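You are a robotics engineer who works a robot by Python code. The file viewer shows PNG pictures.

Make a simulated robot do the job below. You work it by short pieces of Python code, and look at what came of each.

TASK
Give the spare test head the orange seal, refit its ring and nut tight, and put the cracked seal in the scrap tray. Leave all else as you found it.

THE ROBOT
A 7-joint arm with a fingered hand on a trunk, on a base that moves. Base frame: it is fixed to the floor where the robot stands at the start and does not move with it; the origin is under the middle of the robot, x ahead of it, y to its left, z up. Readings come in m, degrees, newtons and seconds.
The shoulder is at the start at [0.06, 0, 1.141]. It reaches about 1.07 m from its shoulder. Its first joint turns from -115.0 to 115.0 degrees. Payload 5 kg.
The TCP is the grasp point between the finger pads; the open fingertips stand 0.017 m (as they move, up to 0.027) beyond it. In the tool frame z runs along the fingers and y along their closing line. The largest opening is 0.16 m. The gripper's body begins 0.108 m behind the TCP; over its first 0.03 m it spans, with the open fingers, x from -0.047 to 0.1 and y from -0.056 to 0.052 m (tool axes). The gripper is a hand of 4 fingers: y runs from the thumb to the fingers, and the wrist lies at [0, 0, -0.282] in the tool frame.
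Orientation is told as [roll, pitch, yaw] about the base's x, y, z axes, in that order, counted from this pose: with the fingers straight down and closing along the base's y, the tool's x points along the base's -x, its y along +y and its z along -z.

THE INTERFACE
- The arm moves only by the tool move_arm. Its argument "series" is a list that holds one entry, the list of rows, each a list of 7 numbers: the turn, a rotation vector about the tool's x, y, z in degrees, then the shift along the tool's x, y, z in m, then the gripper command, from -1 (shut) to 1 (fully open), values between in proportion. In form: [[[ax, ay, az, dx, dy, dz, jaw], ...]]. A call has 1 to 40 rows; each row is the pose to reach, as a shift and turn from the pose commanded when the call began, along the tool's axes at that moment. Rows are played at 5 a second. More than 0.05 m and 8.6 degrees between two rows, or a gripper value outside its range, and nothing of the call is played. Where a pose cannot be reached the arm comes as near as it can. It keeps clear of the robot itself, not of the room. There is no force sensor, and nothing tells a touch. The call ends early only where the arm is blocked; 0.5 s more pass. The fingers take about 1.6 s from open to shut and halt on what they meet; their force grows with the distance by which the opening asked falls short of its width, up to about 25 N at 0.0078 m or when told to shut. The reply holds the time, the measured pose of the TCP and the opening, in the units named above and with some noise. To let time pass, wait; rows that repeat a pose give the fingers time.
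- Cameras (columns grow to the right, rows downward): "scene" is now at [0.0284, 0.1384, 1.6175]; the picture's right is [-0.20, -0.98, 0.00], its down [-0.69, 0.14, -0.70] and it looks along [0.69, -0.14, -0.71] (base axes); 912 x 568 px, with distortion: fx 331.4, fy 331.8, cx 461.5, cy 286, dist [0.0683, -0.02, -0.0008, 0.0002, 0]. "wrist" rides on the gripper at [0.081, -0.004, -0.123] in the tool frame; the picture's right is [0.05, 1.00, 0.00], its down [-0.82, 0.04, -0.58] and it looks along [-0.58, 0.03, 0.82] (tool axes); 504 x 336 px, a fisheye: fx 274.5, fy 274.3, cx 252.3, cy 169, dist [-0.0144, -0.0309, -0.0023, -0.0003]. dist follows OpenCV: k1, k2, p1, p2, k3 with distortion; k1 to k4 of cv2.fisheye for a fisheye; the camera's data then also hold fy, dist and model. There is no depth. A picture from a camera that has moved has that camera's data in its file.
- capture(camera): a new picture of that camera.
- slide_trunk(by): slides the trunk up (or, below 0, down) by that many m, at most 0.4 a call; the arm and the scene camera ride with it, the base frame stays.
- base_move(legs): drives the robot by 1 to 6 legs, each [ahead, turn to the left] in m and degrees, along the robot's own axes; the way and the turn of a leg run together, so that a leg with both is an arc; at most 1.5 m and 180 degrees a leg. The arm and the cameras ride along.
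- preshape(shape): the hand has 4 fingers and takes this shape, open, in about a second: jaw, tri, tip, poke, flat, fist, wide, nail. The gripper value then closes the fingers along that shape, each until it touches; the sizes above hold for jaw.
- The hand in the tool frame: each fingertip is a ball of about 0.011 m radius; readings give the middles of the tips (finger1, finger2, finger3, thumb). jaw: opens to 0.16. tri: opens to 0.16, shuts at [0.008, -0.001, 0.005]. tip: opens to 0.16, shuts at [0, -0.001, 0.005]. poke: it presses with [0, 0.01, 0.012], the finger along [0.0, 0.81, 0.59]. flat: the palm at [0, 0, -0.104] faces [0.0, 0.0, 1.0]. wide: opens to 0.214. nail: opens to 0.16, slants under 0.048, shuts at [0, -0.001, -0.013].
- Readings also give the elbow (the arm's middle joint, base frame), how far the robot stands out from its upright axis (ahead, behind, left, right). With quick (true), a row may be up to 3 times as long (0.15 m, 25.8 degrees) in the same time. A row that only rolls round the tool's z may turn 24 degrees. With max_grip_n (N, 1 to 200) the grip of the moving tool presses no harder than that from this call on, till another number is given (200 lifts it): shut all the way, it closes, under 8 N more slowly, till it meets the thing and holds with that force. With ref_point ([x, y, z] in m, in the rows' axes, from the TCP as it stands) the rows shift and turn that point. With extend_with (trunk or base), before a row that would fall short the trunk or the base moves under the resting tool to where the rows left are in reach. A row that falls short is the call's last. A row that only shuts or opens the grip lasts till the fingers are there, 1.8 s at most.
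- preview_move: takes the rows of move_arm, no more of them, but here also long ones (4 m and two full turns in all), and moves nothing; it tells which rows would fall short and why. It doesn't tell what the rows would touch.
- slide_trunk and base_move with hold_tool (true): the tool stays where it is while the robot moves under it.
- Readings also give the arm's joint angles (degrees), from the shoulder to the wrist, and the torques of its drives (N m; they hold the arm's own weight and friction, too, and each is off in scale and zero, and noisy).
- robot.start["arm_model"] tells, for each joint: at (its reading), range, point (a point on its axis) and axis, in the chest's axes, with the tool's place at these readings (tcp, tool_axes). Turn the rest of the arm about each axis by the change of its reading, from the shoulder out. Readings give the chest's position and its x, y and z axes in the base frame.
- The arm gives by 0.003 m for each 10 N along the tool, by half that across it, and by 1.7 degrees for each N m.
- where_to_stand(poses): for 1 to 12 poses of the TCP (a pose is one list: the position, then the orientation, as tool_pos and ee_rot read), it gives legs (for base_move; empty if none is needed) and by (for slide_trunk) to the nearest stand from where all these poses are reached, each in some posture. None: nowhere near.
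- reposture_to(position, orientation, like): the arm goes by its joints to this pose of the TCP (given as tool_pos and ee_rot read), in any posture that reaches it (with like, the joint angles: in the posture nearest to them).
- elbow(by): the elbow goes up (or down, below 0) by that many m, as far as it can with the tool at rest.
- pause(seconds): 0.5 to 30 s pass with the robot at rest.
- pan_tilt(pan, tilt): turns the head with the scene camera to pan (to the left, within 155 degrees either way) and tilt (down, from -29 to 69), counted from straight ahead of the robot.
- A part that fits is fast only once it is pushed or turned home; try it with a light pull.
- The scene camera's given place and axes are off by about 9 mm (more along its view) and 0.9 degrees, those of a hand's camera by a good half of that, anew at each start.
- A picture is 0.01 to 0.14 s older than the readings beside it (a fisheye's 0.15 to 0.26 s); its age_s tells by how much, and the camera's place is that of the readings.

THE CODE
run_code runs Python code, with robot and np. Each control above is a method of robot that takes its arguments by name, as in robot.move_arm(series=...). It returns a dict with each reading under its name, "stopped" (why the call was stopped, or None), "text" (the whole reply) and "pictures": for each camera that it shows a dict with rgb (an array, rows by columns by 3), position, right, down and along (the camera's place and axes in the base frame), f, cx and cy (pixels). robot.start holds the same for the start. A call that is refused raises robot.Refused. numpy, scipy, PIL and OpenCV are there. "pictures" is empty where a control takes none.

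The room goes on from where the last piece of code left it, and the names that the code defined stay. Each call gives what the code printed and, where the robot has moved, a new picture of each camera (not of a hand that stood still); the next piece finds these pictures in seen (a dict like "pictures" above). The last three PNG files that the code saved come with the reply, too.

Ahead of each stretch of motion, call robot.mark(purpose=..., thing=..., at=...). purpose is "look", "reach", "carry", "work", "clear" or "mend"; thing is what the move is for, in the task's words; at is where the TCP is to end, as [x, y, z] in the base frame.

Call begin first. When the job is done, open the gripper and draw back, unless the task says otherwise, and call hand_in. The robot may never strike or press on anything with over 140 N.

Request:
begin()

```text
The code runs in /workdir/runs/start0.
clock: 0.0
tool_pos: [0.4798, -0.2154, 1.1279]
ee_rot: [0.0, 0.1, 0.1]
gripper_width: 0.1602
shape: jaw
fingertips: [[0.0302, 0.0897, 0.0068], [-0.0002, 0.0903, 0.0069], [-0.0304, 0.0896, 0.007], [-0.0001, -0.0921, 0.0036]]
joint angles: [18.6, 8.1, -9.4, 103.8, -21.6, 80.7, -141.4]
joint torques: [-1.78, -17.67, -0.34, -9.21, 0.04, -0.34, 0.37]
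elbow: [0.1449, -0.0345, 1.5161]
trunk travel left (down, up): [-0.75, 0.24]
robot x, y, heading: [0.002, 0.0019, -0.1]
stands out: [0.548, 0.302, 0.345, 0.345]
chest position: [-0.0, 0.0004, 1.1409]
chest axes: [[1.0, 0.0, 0.0], [0.0, 1.0, 0.0], [0.0, 0.0, 1.0]]
head pan, tilt: [-11.6, 45.2]
at 0 s; pictures: scene, wrist
```

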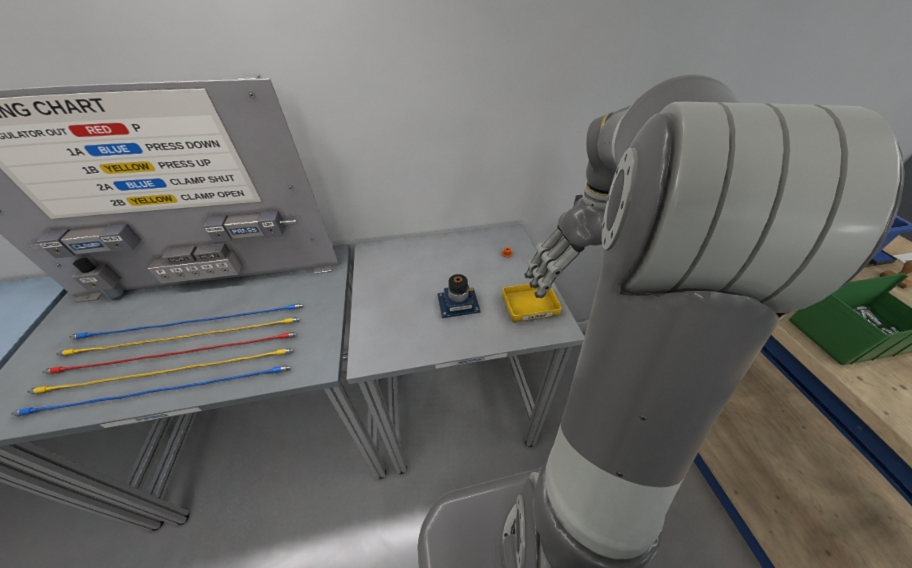

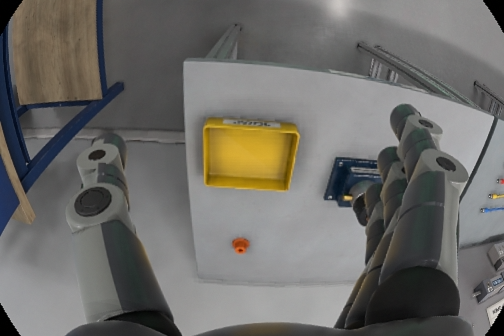

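```python
import numpy as np, cv2
from PIL import Image
s=robot.start
print(s.keys())
for k,v in s.items():
    if k not in('pictures',): print(k,v)
for c,p in s['pictures'].items():
    print(c,{k:v for k,v in p.items() if k!='rgb'})
def crop(p,x0,y0,x1,y1,sc,name):
    im=Image.fromarray(p['rgb']).crop((x0,y0,x1,y1)).resize(((x1-x0)*sc,(y1-y0)*sc),Image.LANCZOS); im.save(name)
crop(s['pictures']['scene'],420,230,590,340,7,'a.png')
crop(s['pictures']['wrist'],180,100,420,280,5,'b.png')
```

```text
dict_keys(['stopped', 'text', 'clock', 'tool_pos', 'ee_rot', 'gripper_width', 'shape', 'fingertips', 'joint angles', 'joint torques', 'elbow', 'trunk travel left (down, up)', 'robot x, y, heading', 'stands out', 'chest position', 'chest axes', 'head pan, tilt', 'pictures', 'arm_model'])
stopped None
text clock: 0.0
tool_pos: [0.4798, -0.2154, 1.1279]
ee_rot: [0.0, 0.1, 0.1]
gripper_width: 0.1602
shape: jaw
fingertips: [[0.0302, 0.0897, 0.0068], [-0.0002, 0.0903, 0.0069], [-0.0304, 0.0896, 0.007], [-0.0001, -0.0921, 0.0036]]
joint angles: [18.6, 8.1, -9.4, 103.8, -21.6, 80.7, -141.4]
joint torques: [-1.78, -17.67, -0.34, -9.21, 0.04, -0.34, 0.37]
elbow: [0.1449, -0.0345, 1.5161]
trunk travel left (down, up): [-0.75, 0.24]
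robot x, y, heading: [0.002, 0.0019, -0.1]
stands out: [0.548, 0.302, 0.345, 0.345]
chest position: [-0.0, 0.0004, 1.1409]
chest axes: [[1.0, 0.0, 0.0], [0.0, 1.0, 0.0], [0.0, 0.0, 1.0]]
head pan, tilt: [-11.6, 45.2]
clock 0.0
tool_pos [0.4798, -0.2154, 1.1279]
ee_rot [0.0, 0.1, 0.1]
gripper_width 0.1602
shape jaw
fingertips [[0.0302, 0.0897, 0.0068], [-0.0002, 0.0903, 0.0069], [-0.0304, 0.0896, 0.007], [-0.0001, -0.0921, 0.0036]]
joint angles [18.6, 8.1, -9.4, 103.8, -21.6, 80.7, -141.4]
joint torques [-1.78, -17.67, -0.34, -9.21, 0.04, -0.34, 0.37]
elbow [0.1449, -0.0345, 1.5161]
trunk travel left (down, up) [-0.75, 0.24]
robot x, y, heading [0.002, 0.0019, -0.1]
stands out [0.548, 0.302, 0.345, 0.345]
chest position [-0.0, 0.0004, 1.1409]
chest axes [[1.0, 0.0, 0.0], [0.0, 1.0, 0.0], [0.0, 0.0, 1.0]]
head pan, tilt [-11.6, 45.2]
arm_model {'at': [18.56, 8.12, -9.39, 103.76, -21.63, 80.74, -141.41], 'range': [[-112.0, 112.0], [-18.0, 155.0], [-147.0, 147.0], [2.0, 147.0], [-164.0, 164.0], [-164.0, 164.0], [-172.0, 172.0]], 'point': [[0.06, 0.0, -0.0999], [0.06, 0.0, 0.0001], [0.0755, -0.0052, 0.115], [0.1463, -0.0358, 0.3776], [0.2624, -0.0974, 0.3676], [0.4808, -0.2155, 0.2685], [0.4808, -0.2155, 0.1985]], 'axis': [[0.0, 0.0, -1.0], [0.3183, 0.948, 0.0], [0.1338, -0.0449, 0.99], [0.4672, 0.8838, -0.023], [0.817, -0.4416, -0.3707], [0.6769, 0.5399, -0.5003], [0.0, -0.0003, -1.0]], 'slides': [False, False, False, False, False, False, False], 'tcp': [0.4808, -0.2156, -0.0132], 'tool_axes': [[-1.0, 0.0001, 0.0], [0.0001, 1.0, -0.0003], [0.0, -0.0003, -1.0]]}
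scene {'position': array([0.0284, 0.1384, 1.6175]), 'right': array([-0.2016, -0.9795,  0.    ]), 'down': array([-0.6946,  0.1429, -0.705 ]), 'along': array([ 0.6905, -0.1421, -0.7092]), 'f': 331.4, 'cx': 461.5, 'cy': 286.0, 'fy': 331.8, 'dist': array([ 0.0683, -0.02  , -0.0008,  0.0002,  0.    ]), 'model': 'radial', 'age_s': 0.034}
wrist {'position': array([ 0.4007, -0.2188,  1.2484]), 'right': array([-0.0512,  0.9987, -0.0015]), 'down': array([0.8148, 0.0427, 0.5781]), 'along': array([ 0.5774,  0.0285, -0.8159]), 'f': 274.5, 'cx': 252.3, 'cy': 169.0, 'fy': 274.3, 'dist': array([-0.0144, -0.0309, -0.0023, -0.0003]), 'model': 'fisheye', 'age_s': 0.233}
at 0 s; pictures: a.png, b.png
```

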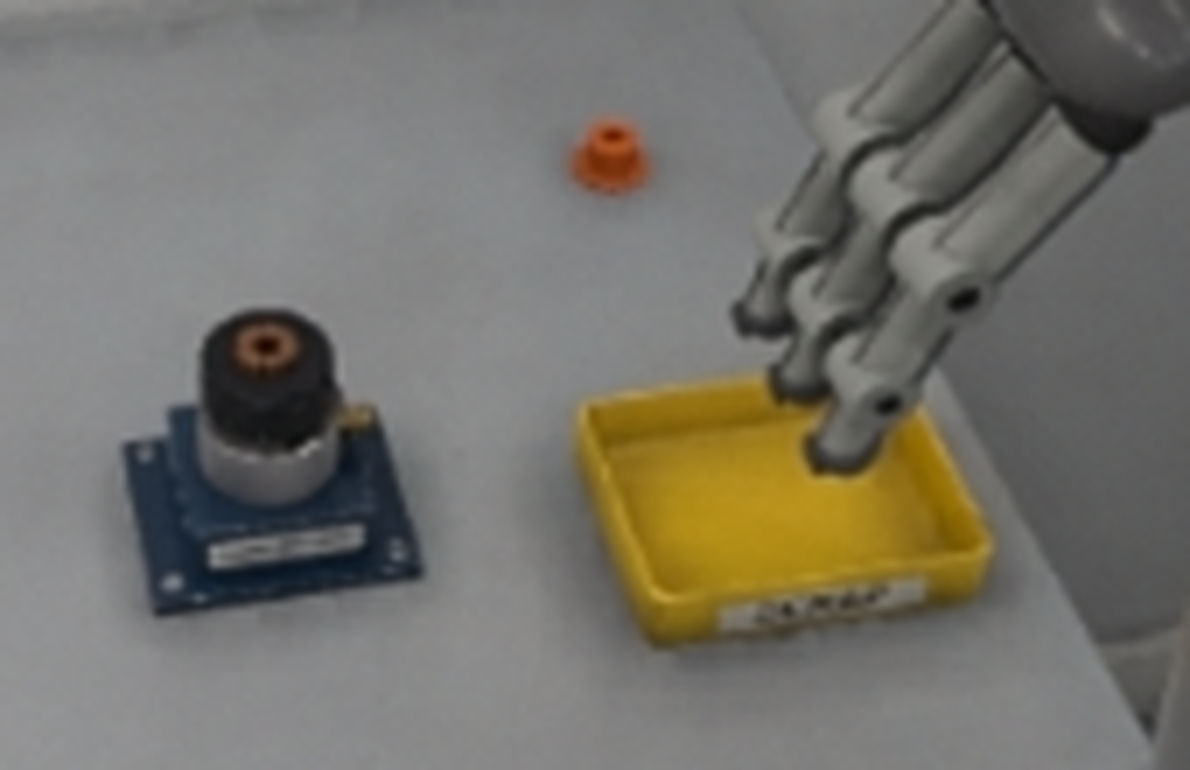

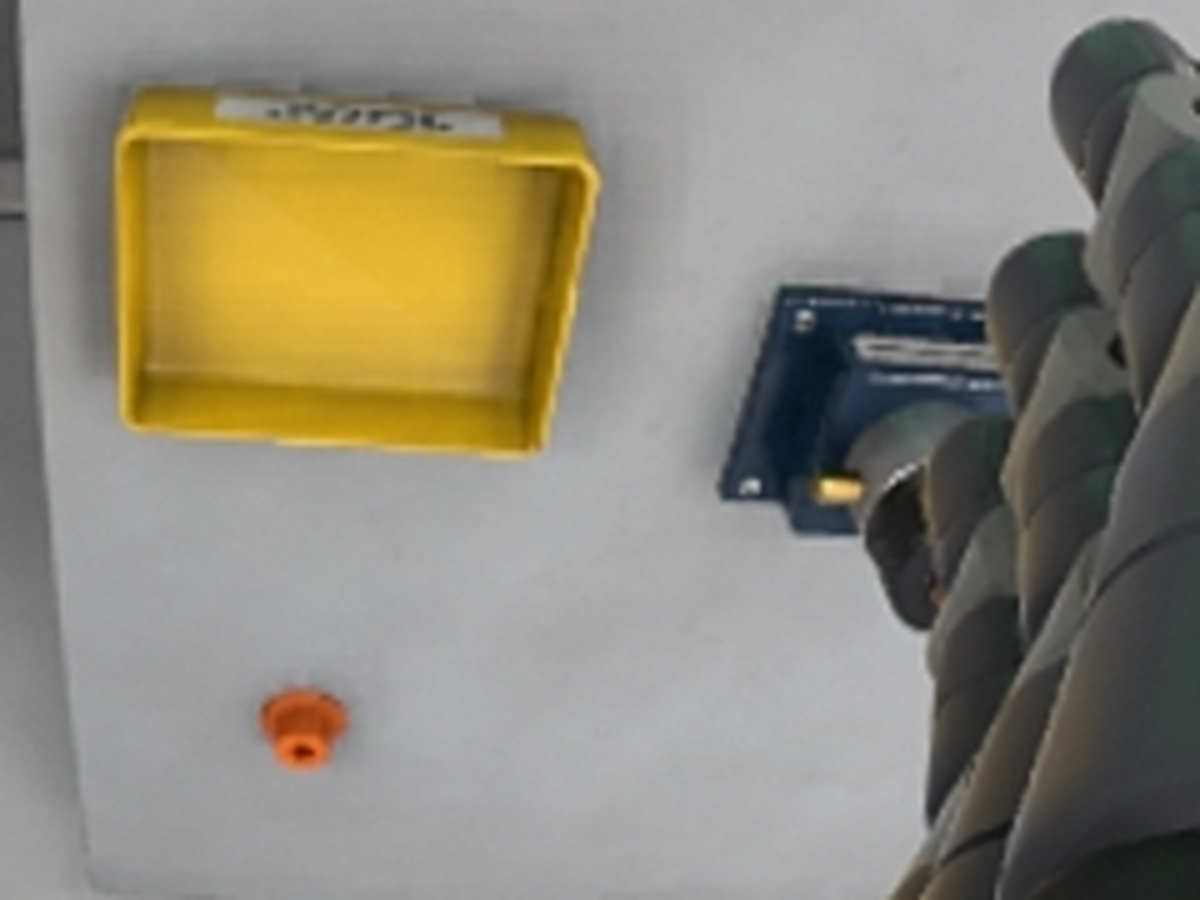

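```python
from scipy.spatial.transform import Rotation as Rot
def ray(p,u,v):
    K=np.array([[p['f'],0,p['cx']],[0,p['fy'],p['cy']],[0,0,1.]])
    pt=np.array([[[u,v]]],float)
    if p['model']=='fisheye': x,y=cv2.fisheye.undistortPoints(pt,K,np.array(p['dist']))[0,0]
    else: x,y=cv2.undistortPoints(pt,K,np.array(p['dist']))[0,0]
    d=x*np.array(p['right'])+y*np.array(p['down'])+np.array(p['along'])
    return np.array(p['position']),d/np.linalg.norm(d)
def proj(p,X):
    X=np.atleast_2d(X)-p['position']
    C=np.stack([X@p['right'],X@p['down'],X@p['along']],1)
    K=np.array([[p['f'],0,p['cx']],[0,p['fy'],p['cy']],[0,0,1.]])
    if p['model']=='fisheye': uv,_=cv2.fisheye.projectPoints(C[:,None,:].copy(),np.zeros(3),np.zeros(3),K,np.array(p['dist']))
    else: uv,_=cv2.projectPoints(C,np.zeros(3),np.zeros(3),K,np.array(p['dist']))
    return uv[:,0,:]
def tri(*obs):
    A=np.zeros((3,3));b=np.zeros(3);R=[]
    for p,u,v in obs:
        o,d=ray(p,u,v);M=np.eye(3)-np.outer(d,d);A+=M;b+=M@o;R.append((o,M))
    X=np.linalg.solve(A,b)
    return X,[round(float(np.linalg.norm(M@(X-o))),4) for o,M in R]
def onz(p,u,v,z):
    o,d=ray(p,u,v);return o+d*(z-o[2])/d[2]
S0=s['pictures']['scene'];W0=s['pictures']['wrist']
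sa=lambda x,y:(S0,420+x/7-.5,230+y/7-.5)
wb=lambda x,y:(W0,180+x/5-.5,100+y/5-.5)
for n,a,b in [('seal top',(612,134),(302,752)),('tray FL top',(655,598),(597,172)),('tray FR top',(988,545),(122,135)),('tray BL',(580,405),(545,452)),('screw FR',(398,549),(803,320)),('plate FR',(422,575),(780,287)),('brass',(370,414),(815,490))]:
    print(n,tri(sa(*a),wb(*b)))
crop(S0,0,0,912,568,2,'a.png')
```

```text
seal top (array([ 0.94365679, -0.22275486,  0.83392769]), [0.0041, 0.0041])
tray FL top (array([ 0.60043525, -0.13443914,  0.87372114]), [0.005, 0.005])
tray FR top (array([ 0.59373009, -0.27915967,  0.87999087]), [0.0076, 0.0076])
tray BL (array([ 0.71812976, -0.13656377,  0.86928933]), [0.005, 0.005])
screw FR (array([ 0.67037186, -0.04211678,  0.84637308]), [0.0051, 0.0051])
plate FR (array([ 0.66151256, -0.05105612,  0.83765371]), [0.0047, 0.0047])
brass (array([ 0.71511199, -0.03780204,  0.88850354]), [0.0037, 0.0037])
at 0 s; pictures: a.png
```

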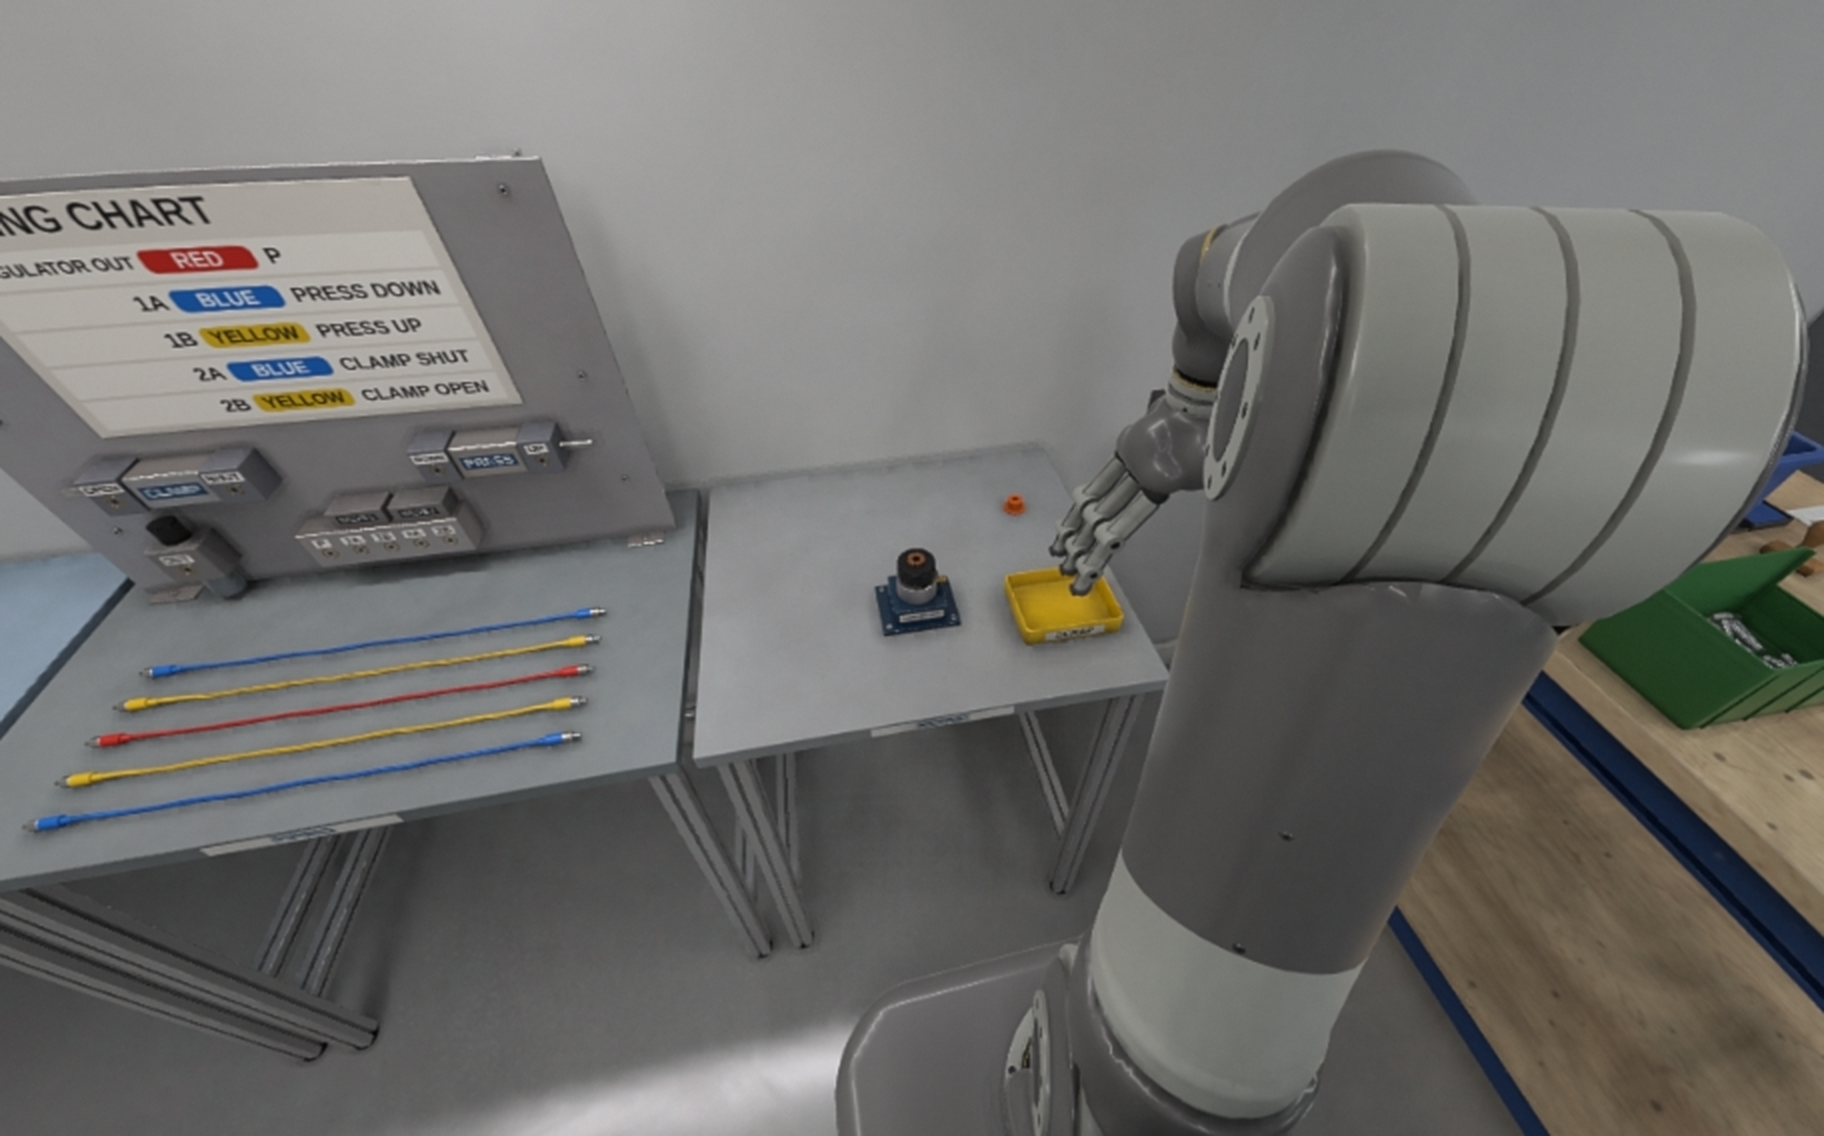

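```python
def avg(cam,n=8):
    ps=[robot.capture(camera=cam)['pictures'][cam] for _ in range(n)]
    p=dict(ps[-1]); p['rgb']=np.mean([q['rgb'].astype(float) for q in ps],0).round().astype(np.uint8)
    for k in('position','right','down','along'): p[k]=np.mean([q[k] for q in ps],0)
    return p
S0=avg('scene',10);W0=avg('wrist',6)
crop(S0,425,262,495,325,16,'a.png')
crop(W0,220,225,262,265,20,'b.png')
print(onz(S0,458,279,0.94),onz(S0,458,279,0.93))
for uv in [(348,378),(583,340),(353,245),(521,224),(341,380)]: print(uv,onz(S0,*uv,0.83))
print(robot.where_to_stand(poses=[[0.71,0.01,0.93,0,0,0],[0.71,0.01,1.05,0,0,0],[0.94,-0.22,0.84,0,0,0],[0.94,-0.22,0.95,0,0,0],[0.66,-0.21,0.88,0,0,0]]))
```

```text
[0.71853988 0.00689599 0.94      ] [0.72872645 0.00495497 0.93      ]
(348, 378) [0.52424962 0.33796839 0.83      ]
(583, 340) [ 0.5120204  -0.31572931  0.83      ]
(353, 245) [1.09181283 0.33887654 0.83      ]
(521, 224) [ 1.09579364 -0.32972812  0.83      ]
(341, 380) [0.52221959 0.35524704 0.83      ]
{'stopped': None, 'text': 'legs: [[0.3, 0.0]]\nby: 0.0', 'legs': [[0.3, 0.0]], 'by': 0.0, 'pictures': {}}
at 0 s; pictures: scene, wrist, a.png, b.png
```

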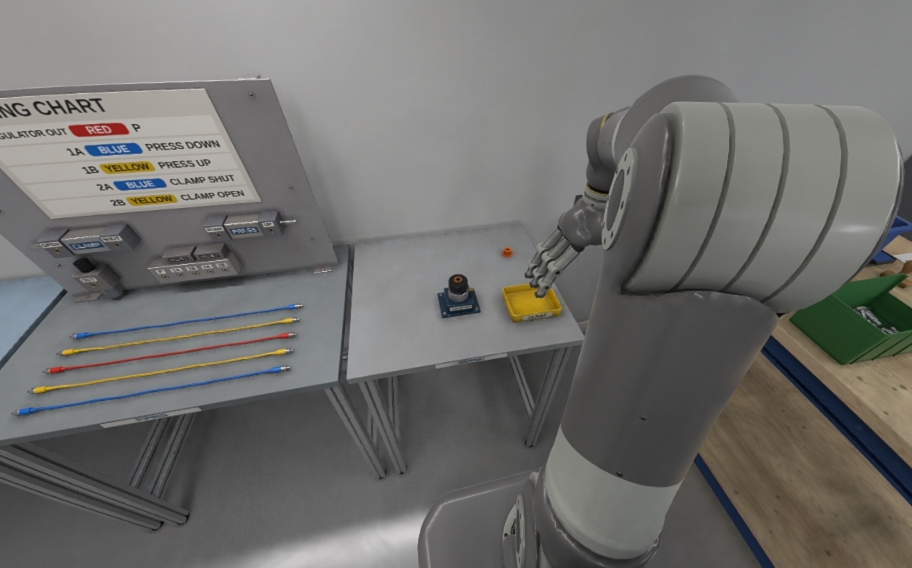

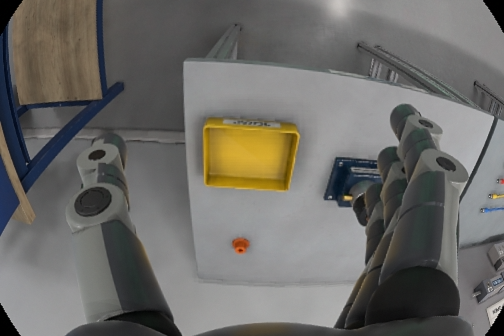

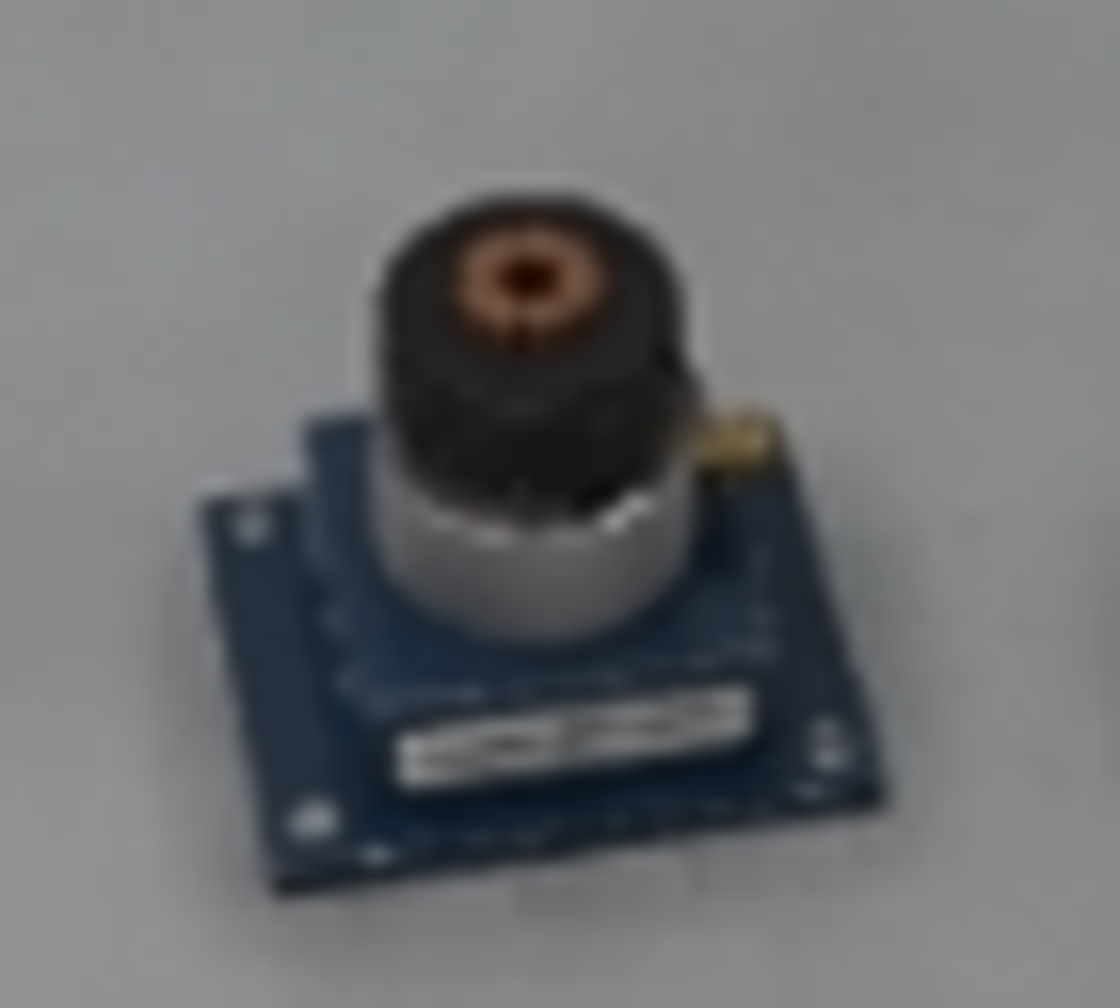

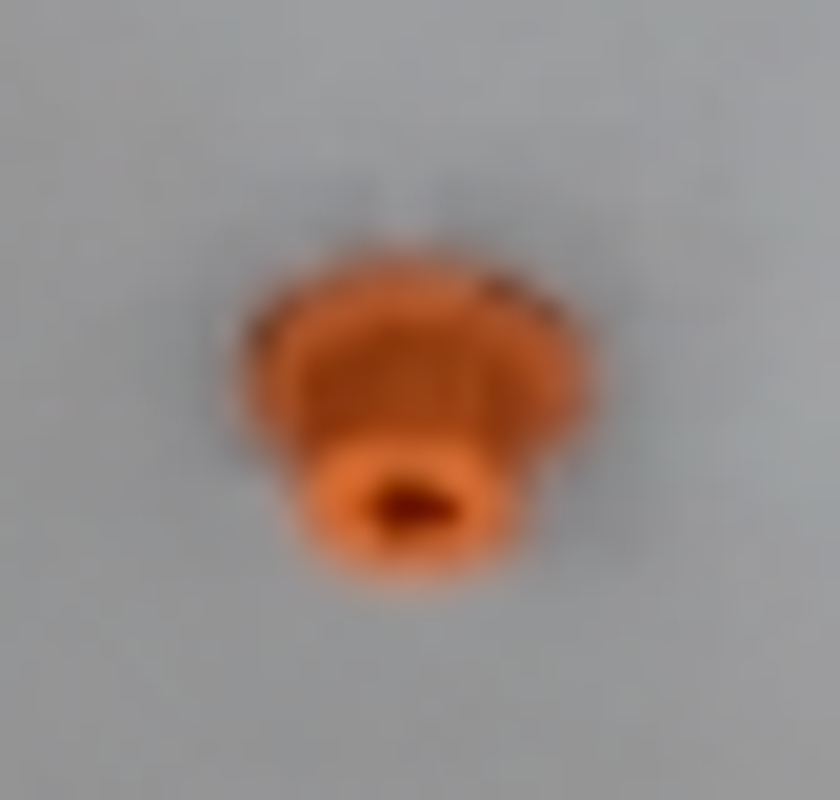

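```python
for uv in [(420,520),(436,497),(520,474)]:
    print(uv,[onz(S0,*uv,z).round(3) for z in (0.15,0.25,0.35)])
for uv in [(404,472),(383,477),(529,445)]: print('foot',uv,onz(S0,*uv,0.0).round(3))
am=s['arm_model']
AT=np.array(am['at']);PT=np.array(am['point']);AX=np.array(am['axis']);AX/=np.linalg.norm(AX,axis=1)[:,None]
RNG=np.array(am['range'])
def fk(q):
    R=np.eye(3);t=np.zeros(3);pts=[]
    for i in range(7):
        pts.append(R@PT[i]+t)
        Ri=Rot.from_rotvec(AX[i]*np.radians(q[i]-AT[i])).as_matrix()
        t=t+R@(PT[i]-Ri@PT[i]);R=R@Ri
    return R@np.array(am['tcp'])+t,R@np.array(am['tool_axes']).T,pts
R0=np.diag([-1.,1,-1])
def RofE(e): return Rot.from_euler('xyz',e,degrees=True).as_matrix()@R0
from scipy.optimize import least_squares
def ik(p,e,chest,q0=AT):
    Rt=RofE(e)
    def f(q):
        t,R,_=fk(q);return np.r_[(t+chest-p)*1000,Rot.from_matrix(R@Rt.T).as_rotvec()*500,(q-q0)*0.003]
    r=least_squares(f,np.clip(q0,RNG[:,0]+.1,RNG[:,1]-.1),bounds=(RNG[:,0],RNG[:,1]));return r.x.round(1),np.abs(r.fun[:6]).max().round(2)
for bx in(0.12,0.15,0.18):
    ch=np.array([bx,0,1.141])
    print(bx,ik([0.72,0.0,0.93],[0,0,0],ch),ik([0.94,-0.22,0.85],[0,0,0],ch),ik([0.94,-0.22,0.95],[0,0,0],ch))
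crop(S0,330,330,610,568,4,'a.png')
```

```text
(420, 520) [array([0.321, 0.231, 0.15 ]), array([0.301, 0.225, 0.25 ]), array([0.281, 0.219, 0.35 ])]
(436, 497) [array([0.378, 0.165, 0.15 ]), array([0.354, 0.163, 0.25 ]), array([0.33 , 0.161, 0.35 ])]
(520, 474) [array([ 0.388, -0.171,  0.15 ]), array([ 0.363, -0.15 ,  0.25 ]), array([ 0.339, -0.129,  0.35 ])]
foot (404, 472) [0.534 0.291 0.   ]
foot (383, 477) [0.534 0.381 0.   ]
foot (529, 445) [ 0.529 -0.282  0.   ]
0.12 (array([  -3.4,   30.3,   -4.2,  103.6,  -11.3,   53.9, -106.6]), np.float64(0.0)) (array([  17.2,   85. ,   10.6,   11.6,  -41.6,  100.3, -136. ]), np.float64(5.31)) (array([  17.2,   77.7,   10.2,   11.6,  -45.5,  109.9, -140.6]), np.float64(9.01))
0.15 (array([  -3.2,   26.9,   -3.9,  109.5,  -10.9,   51. , -105.5]), np.float64(0.0)) (array([  14.9,   71.4,   -5.7,   38.5,  -18.2,   83.4, -132.6]), np.float64(0.0)) (array([  14.6,   65.8,   -7.2,   34.9,  -22.1,   95.3, -137.5]), np.float64(0.0))
0.18 (array([  -3. ,   23.5,   -3.5,  115.1,  -10.5,   48.3, -104.4]), np.float64(0.0)) (array([  15.1,   64.2,   -5.1,   52.8,  -15.6,   74.5, -130.5]), np.float64(0.0)) (array([  14.8,   57.7,   -6.2,   50.4,  -19.4,   85.7, -134.7]), np.float64(0.0))
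at 0 s; pictures: a.png
```

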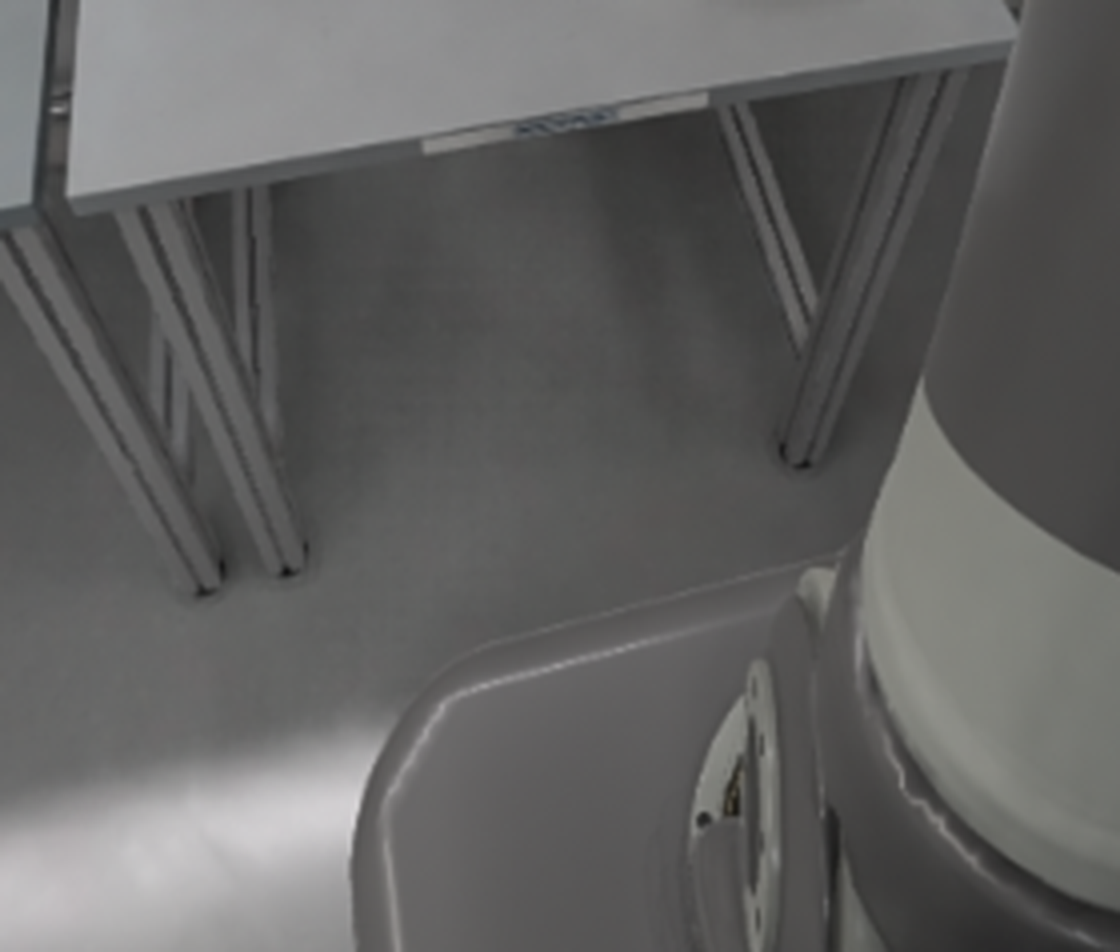

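```python
robot.mark(purpose='reach',thing='nut of the spare test head',at=[0.65,-0.215,1.128])
r=robot.base_move(legs=[[0.17,0]])
print(r['text'])
S1=avg('scene',8);W1=avg('wrist',6)
crop(S1,410,270,630,400,6,'a.png')
crop(W1,180,40,420,240,5,'b.png')
```

```text
clock: 1.7
tool_pos: [0.652, -0.2166, 1.1275]
ee_rot: [0.0, 0.1, 0.0]
gripper_width: 0.1602
shape: jaw
fingertips: [[0.0302, 0.0897, 0.0068], [-0.0002, 0.0903, 0.0069], [-0.0304, 0.0896, 0.007], [-0.0001, -0.0921, 0.0036]]
joint angles: [18.6, 8.1, -9.4, 103.8, -21.6, 80.7, -141.4]
joint torques: [-2.33, -17.53, -0.65, -9.34, -0.06, -0.21, 0.37]
elbow: [0.32, -0.0384, 1.5181]
trunk travel left (down, up): [-0.75, 0.24]
robot x, y, heading: [0.1749, -0.0001, -0.1]
stands out: [0.548, 0.302, 0.345, 0.345]
chest position: [0.1719, 0.0004, 1.1406]
chest axes: [[1.0, -0.0014, -0.0005], [0.0014, 1.0, 0.0], [0.0005, 0.0, 1.0]]
head pan, tilt: [-11.6, 45.2]
at 2 s; pictures: scene, wrist, a.png, b.png
```

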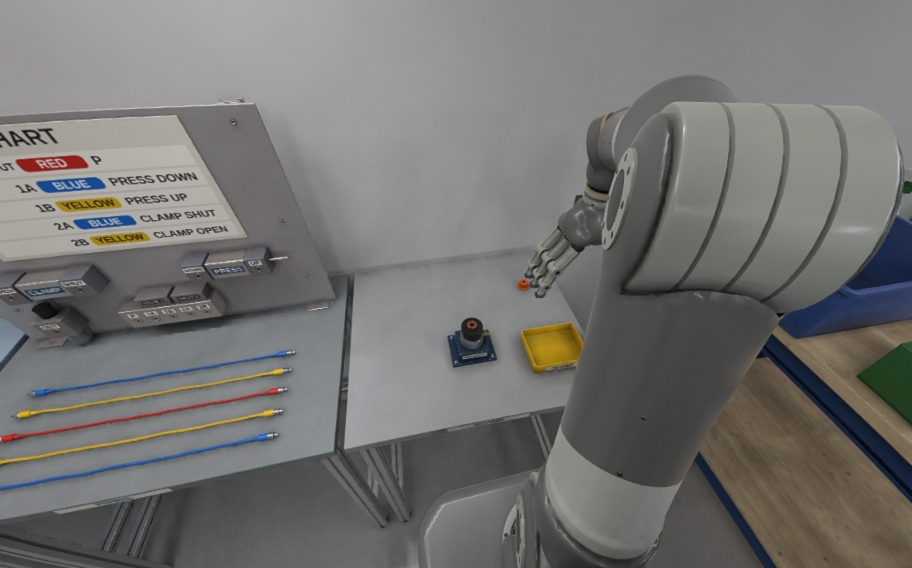

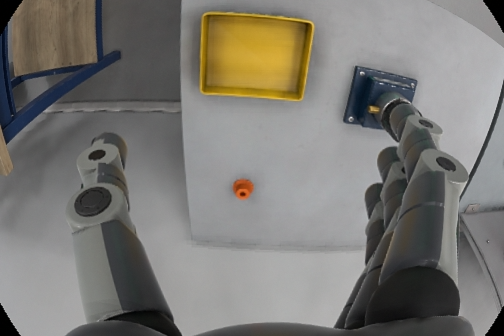

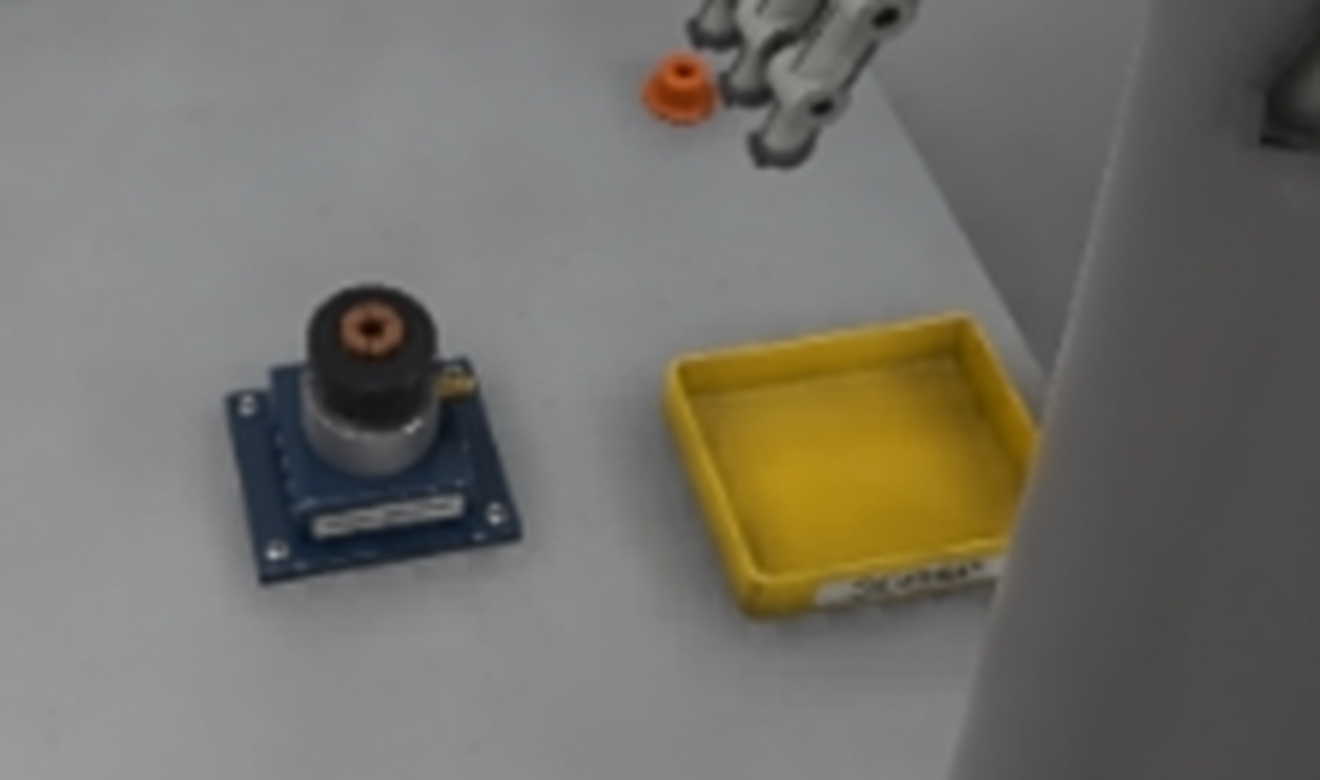

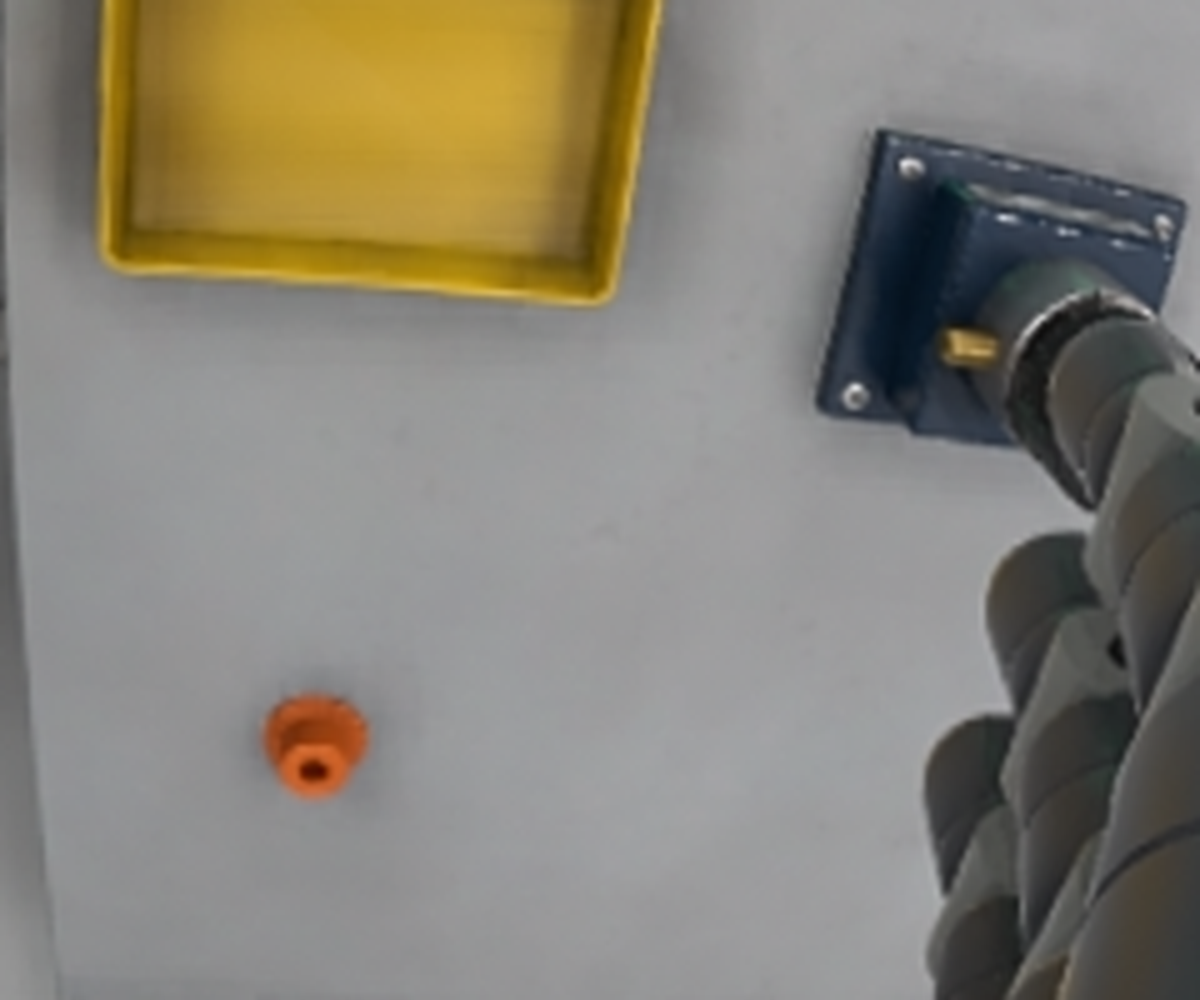

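```python
def meas(n=6,cam='wrist'):
    rs=[robot.capture(camera=cam) for _ in range(n)]
    p=dict(rs[-1]['pictures'][cam])
    p['rgb']=np.mean([q['pictures'][cam]['rgb'].astype(float) for q in rs],0).round().astype(np.uint8)
    for k in('position','right','down','along'): p[k]=np.mean([q['pictures'][cam][k] for q in rs],0)
    if 'tool_pos' in rs[0]:
        p['tp']=np.mean([q['tool_pos'] for q in rs],0)
        p['tR']=Rot.from_matrix([RofE(q['ee_rot']) for q in rs]).mean().as_matrix()
        p['tips']=np.mean([q['fingertips'] for q in rs],0)
    return p
W1=meas(8); print(W1.get('tp'),W1.get('tR'))
class C: pass
cur=C(); cur.p=W1['tp'].copy() if 'tp' in W1 else np.array(r['tool_pos']); cur.yaw=0.; cur.jaw=1.
def Ry(yaw): return RofE([0,0,yaw])
def play(poses,**kw):
    # poses: list of (p,yaw,jaw)
    global last
    Rc=Ry(cur.yaw);rows=[]
    for p,y,j in poses:
        rows.append([0,0,float(-(y-cur.yaw)),*map(float,Rc.T@(np.array(p)-cur.p)),float(j)])
    last=robot.move_arm(series=[rows],**kw)
    cur.p=np.array(poses[-1][0],float);cur.yaw=poses[-1][1];cur.jaw=poses[-1][2]
    if last['stopped']: print('STOPPED',last['stopped'])
    return last
def seg(p0,y0,j0,p1,y1,j1,step=0.03,dyaw=8.4,n=None):
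    p0=np.array(p0,float);p1=np.array(p1,float)
    if n is None: n=int(max(1,np.ceil(np.linalg.norm(p1-p0)/step),np.ceil(abs(y1-y0)/dyaw)))
    return [(p0+(p1-p0)*k/n,y0+(y1-y0)*k/n,j0+(j1-j0)*k/n) for k in range(1,n+1)]
def go(p,yaw=None,jaw=None,**kw):
    return seg(cur.p,cur.yaw,cur.jaw,p,cur.yaw if yaw is None else yaw,cur.jaw if jaw is None else jaw,**kw)
def show(r=None):
    r=r or last
    for k in('clock','tool_pos','ee_rot','gripper_width','fingertips','joint angles','joint torques','elbow','chest position'): print(k,r[k])
    print('cmd',cur.p.round(4),cur.yaw,cur.jaw)
robot.mark(purpose='reach',thing='nut of the spare test head',at=[0.72,0.005,0.93])
play(go([0.715,-0.005,1.07],-90));show()
W2=meas(6)
Image.fromarray(W2['rgb']).resize((1512,1008),Image.LANCZOS).save('a.png')
```

```text
None None
clock 4.4
tool_pos [0.7146, -0.0056, 1.0708]
ee_rot [0.1, 0.1, -90.4]
gripper_width 0.1602
fingertips [[0.029, 0.0892, 0.0062], [-0.0002, 0.0897, 0.0056], [-0.0296, 0.0905, 0.0061], [-0.0001, -0.0921, 0.0036]]
joint angles [-4.7, 12.5, -5.9, 106.9, -18.3, 71.4, -21.3]
joint torques [-1.07, -18.76, -0.64, -8.08, -0.05, -0.55, 0.31]
elbow [0.3552, 0.0066, 1.5108]
chest position [0.1713, -0.0013, 1.1411]
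cmd [ 0.715 -0.005  1.07 ] -90.0 1.0
at 4 s; pictures: scene, wrist, a.png
```

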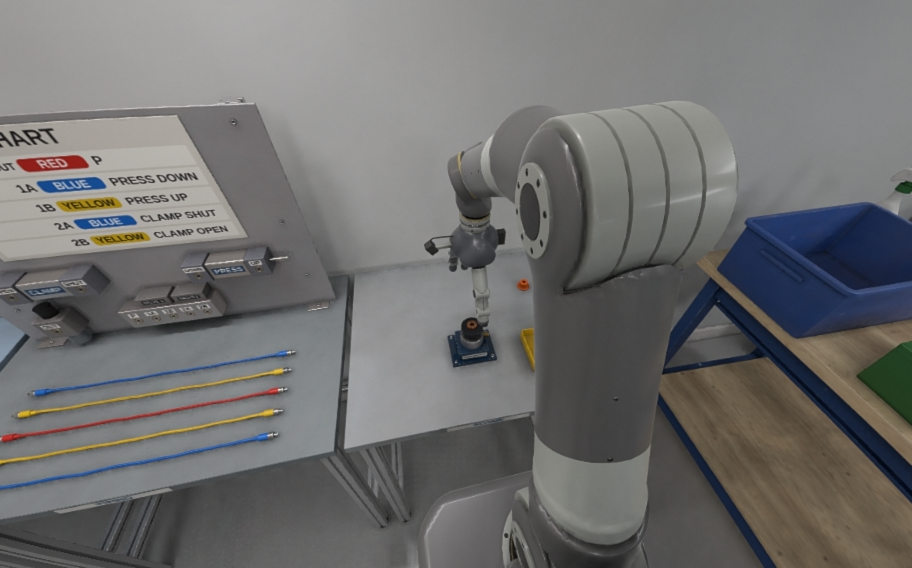

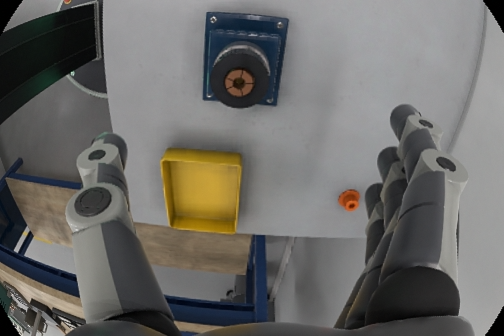

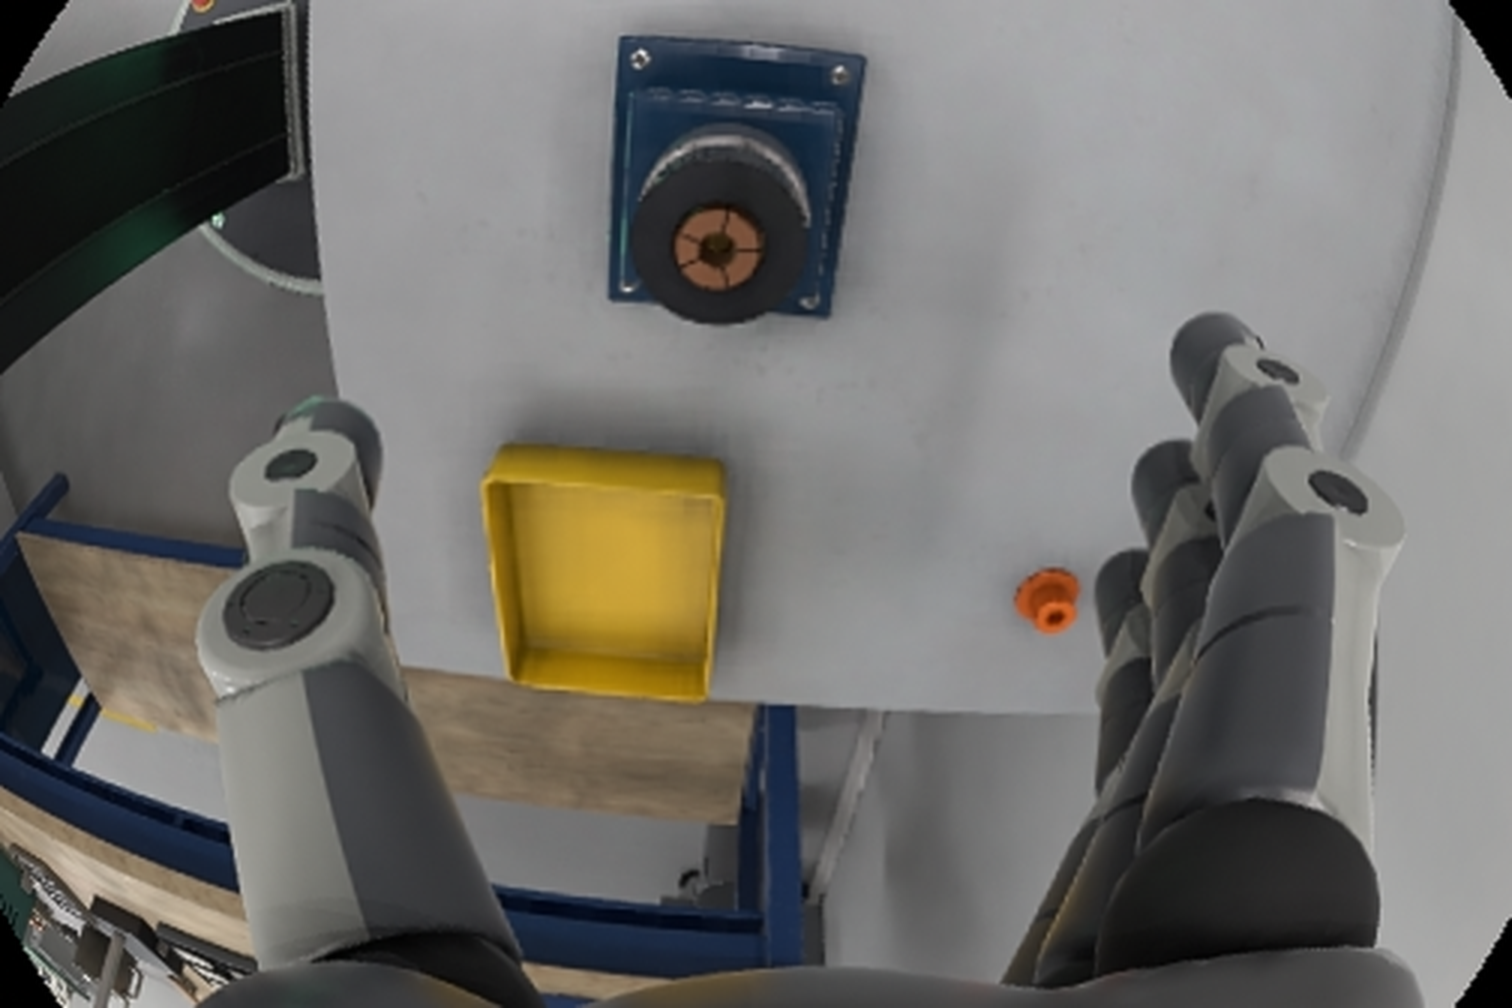

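```python
print(robot.capture(camera='wrist')['text'])
for i in range(3):
    p=robot.capture(camera='wrist')['pictures']['wrist'];print(p['position'],p['right'],p['along'])
print(tri((W2,717/3-.5,247/3-.5),(S1,410+371/6-.5,270+327/6-.5)))
r2=last
play(go([0.713,0.002,1.02],-180));show();r3=last
W3=meas(6)
Image.fromarray(W3['rgb']).resize((1512,1008),Image.LANCZOS).save('a.png')
```

```text
taken
[0.7114 0.0765 1.1924] [9.989e-01 4.490e-02 6.000e-04] [ 0.0263 -0.5753 -0.8175]
[0.7114 0.0765 1.1924] [9.989e-01 4.490e-02 6.000e-04] [ 0.0263 -0.5753 -0.8175]
[0.7114 0.0765 1.1924] [9.989e-01 4.490e-02 6.000e-04] [ 0.0263 -0.5753 -0.8175]
(array([0.70257832, 0.00767276, 0.96227347]), [0.0015, 0.0015])
clock 7.0
tool_pos [0.7134, 0.0038, 1.0206]
ee_rot [-0.1, -0.2, 179.6]
gripper_width 0.1602
fingertips [[0.029, 0.0892, 0.0062], [-0.0002, 0.0897, 0.0056], [-0.0296, 0.0905, 0.0061], [-0.0001, -0.0921, 0.0036]]
joint angles [-15.4, 16.3, -17.3, 110.7, -11.1, 63.3, 68.4]
joint torques [-1.47, -18.62, -0.97, -8.06, -0.05, -0.58, 0.37]
elbow [0.3727, 0.0287, 1.5005]
chest position [0.1715, -0.0012, 1.1411]
cmd [0.713 0.002 1.02 ] -180.0 1.0
at 7 s; pictures: scene, wrist, a.png
```

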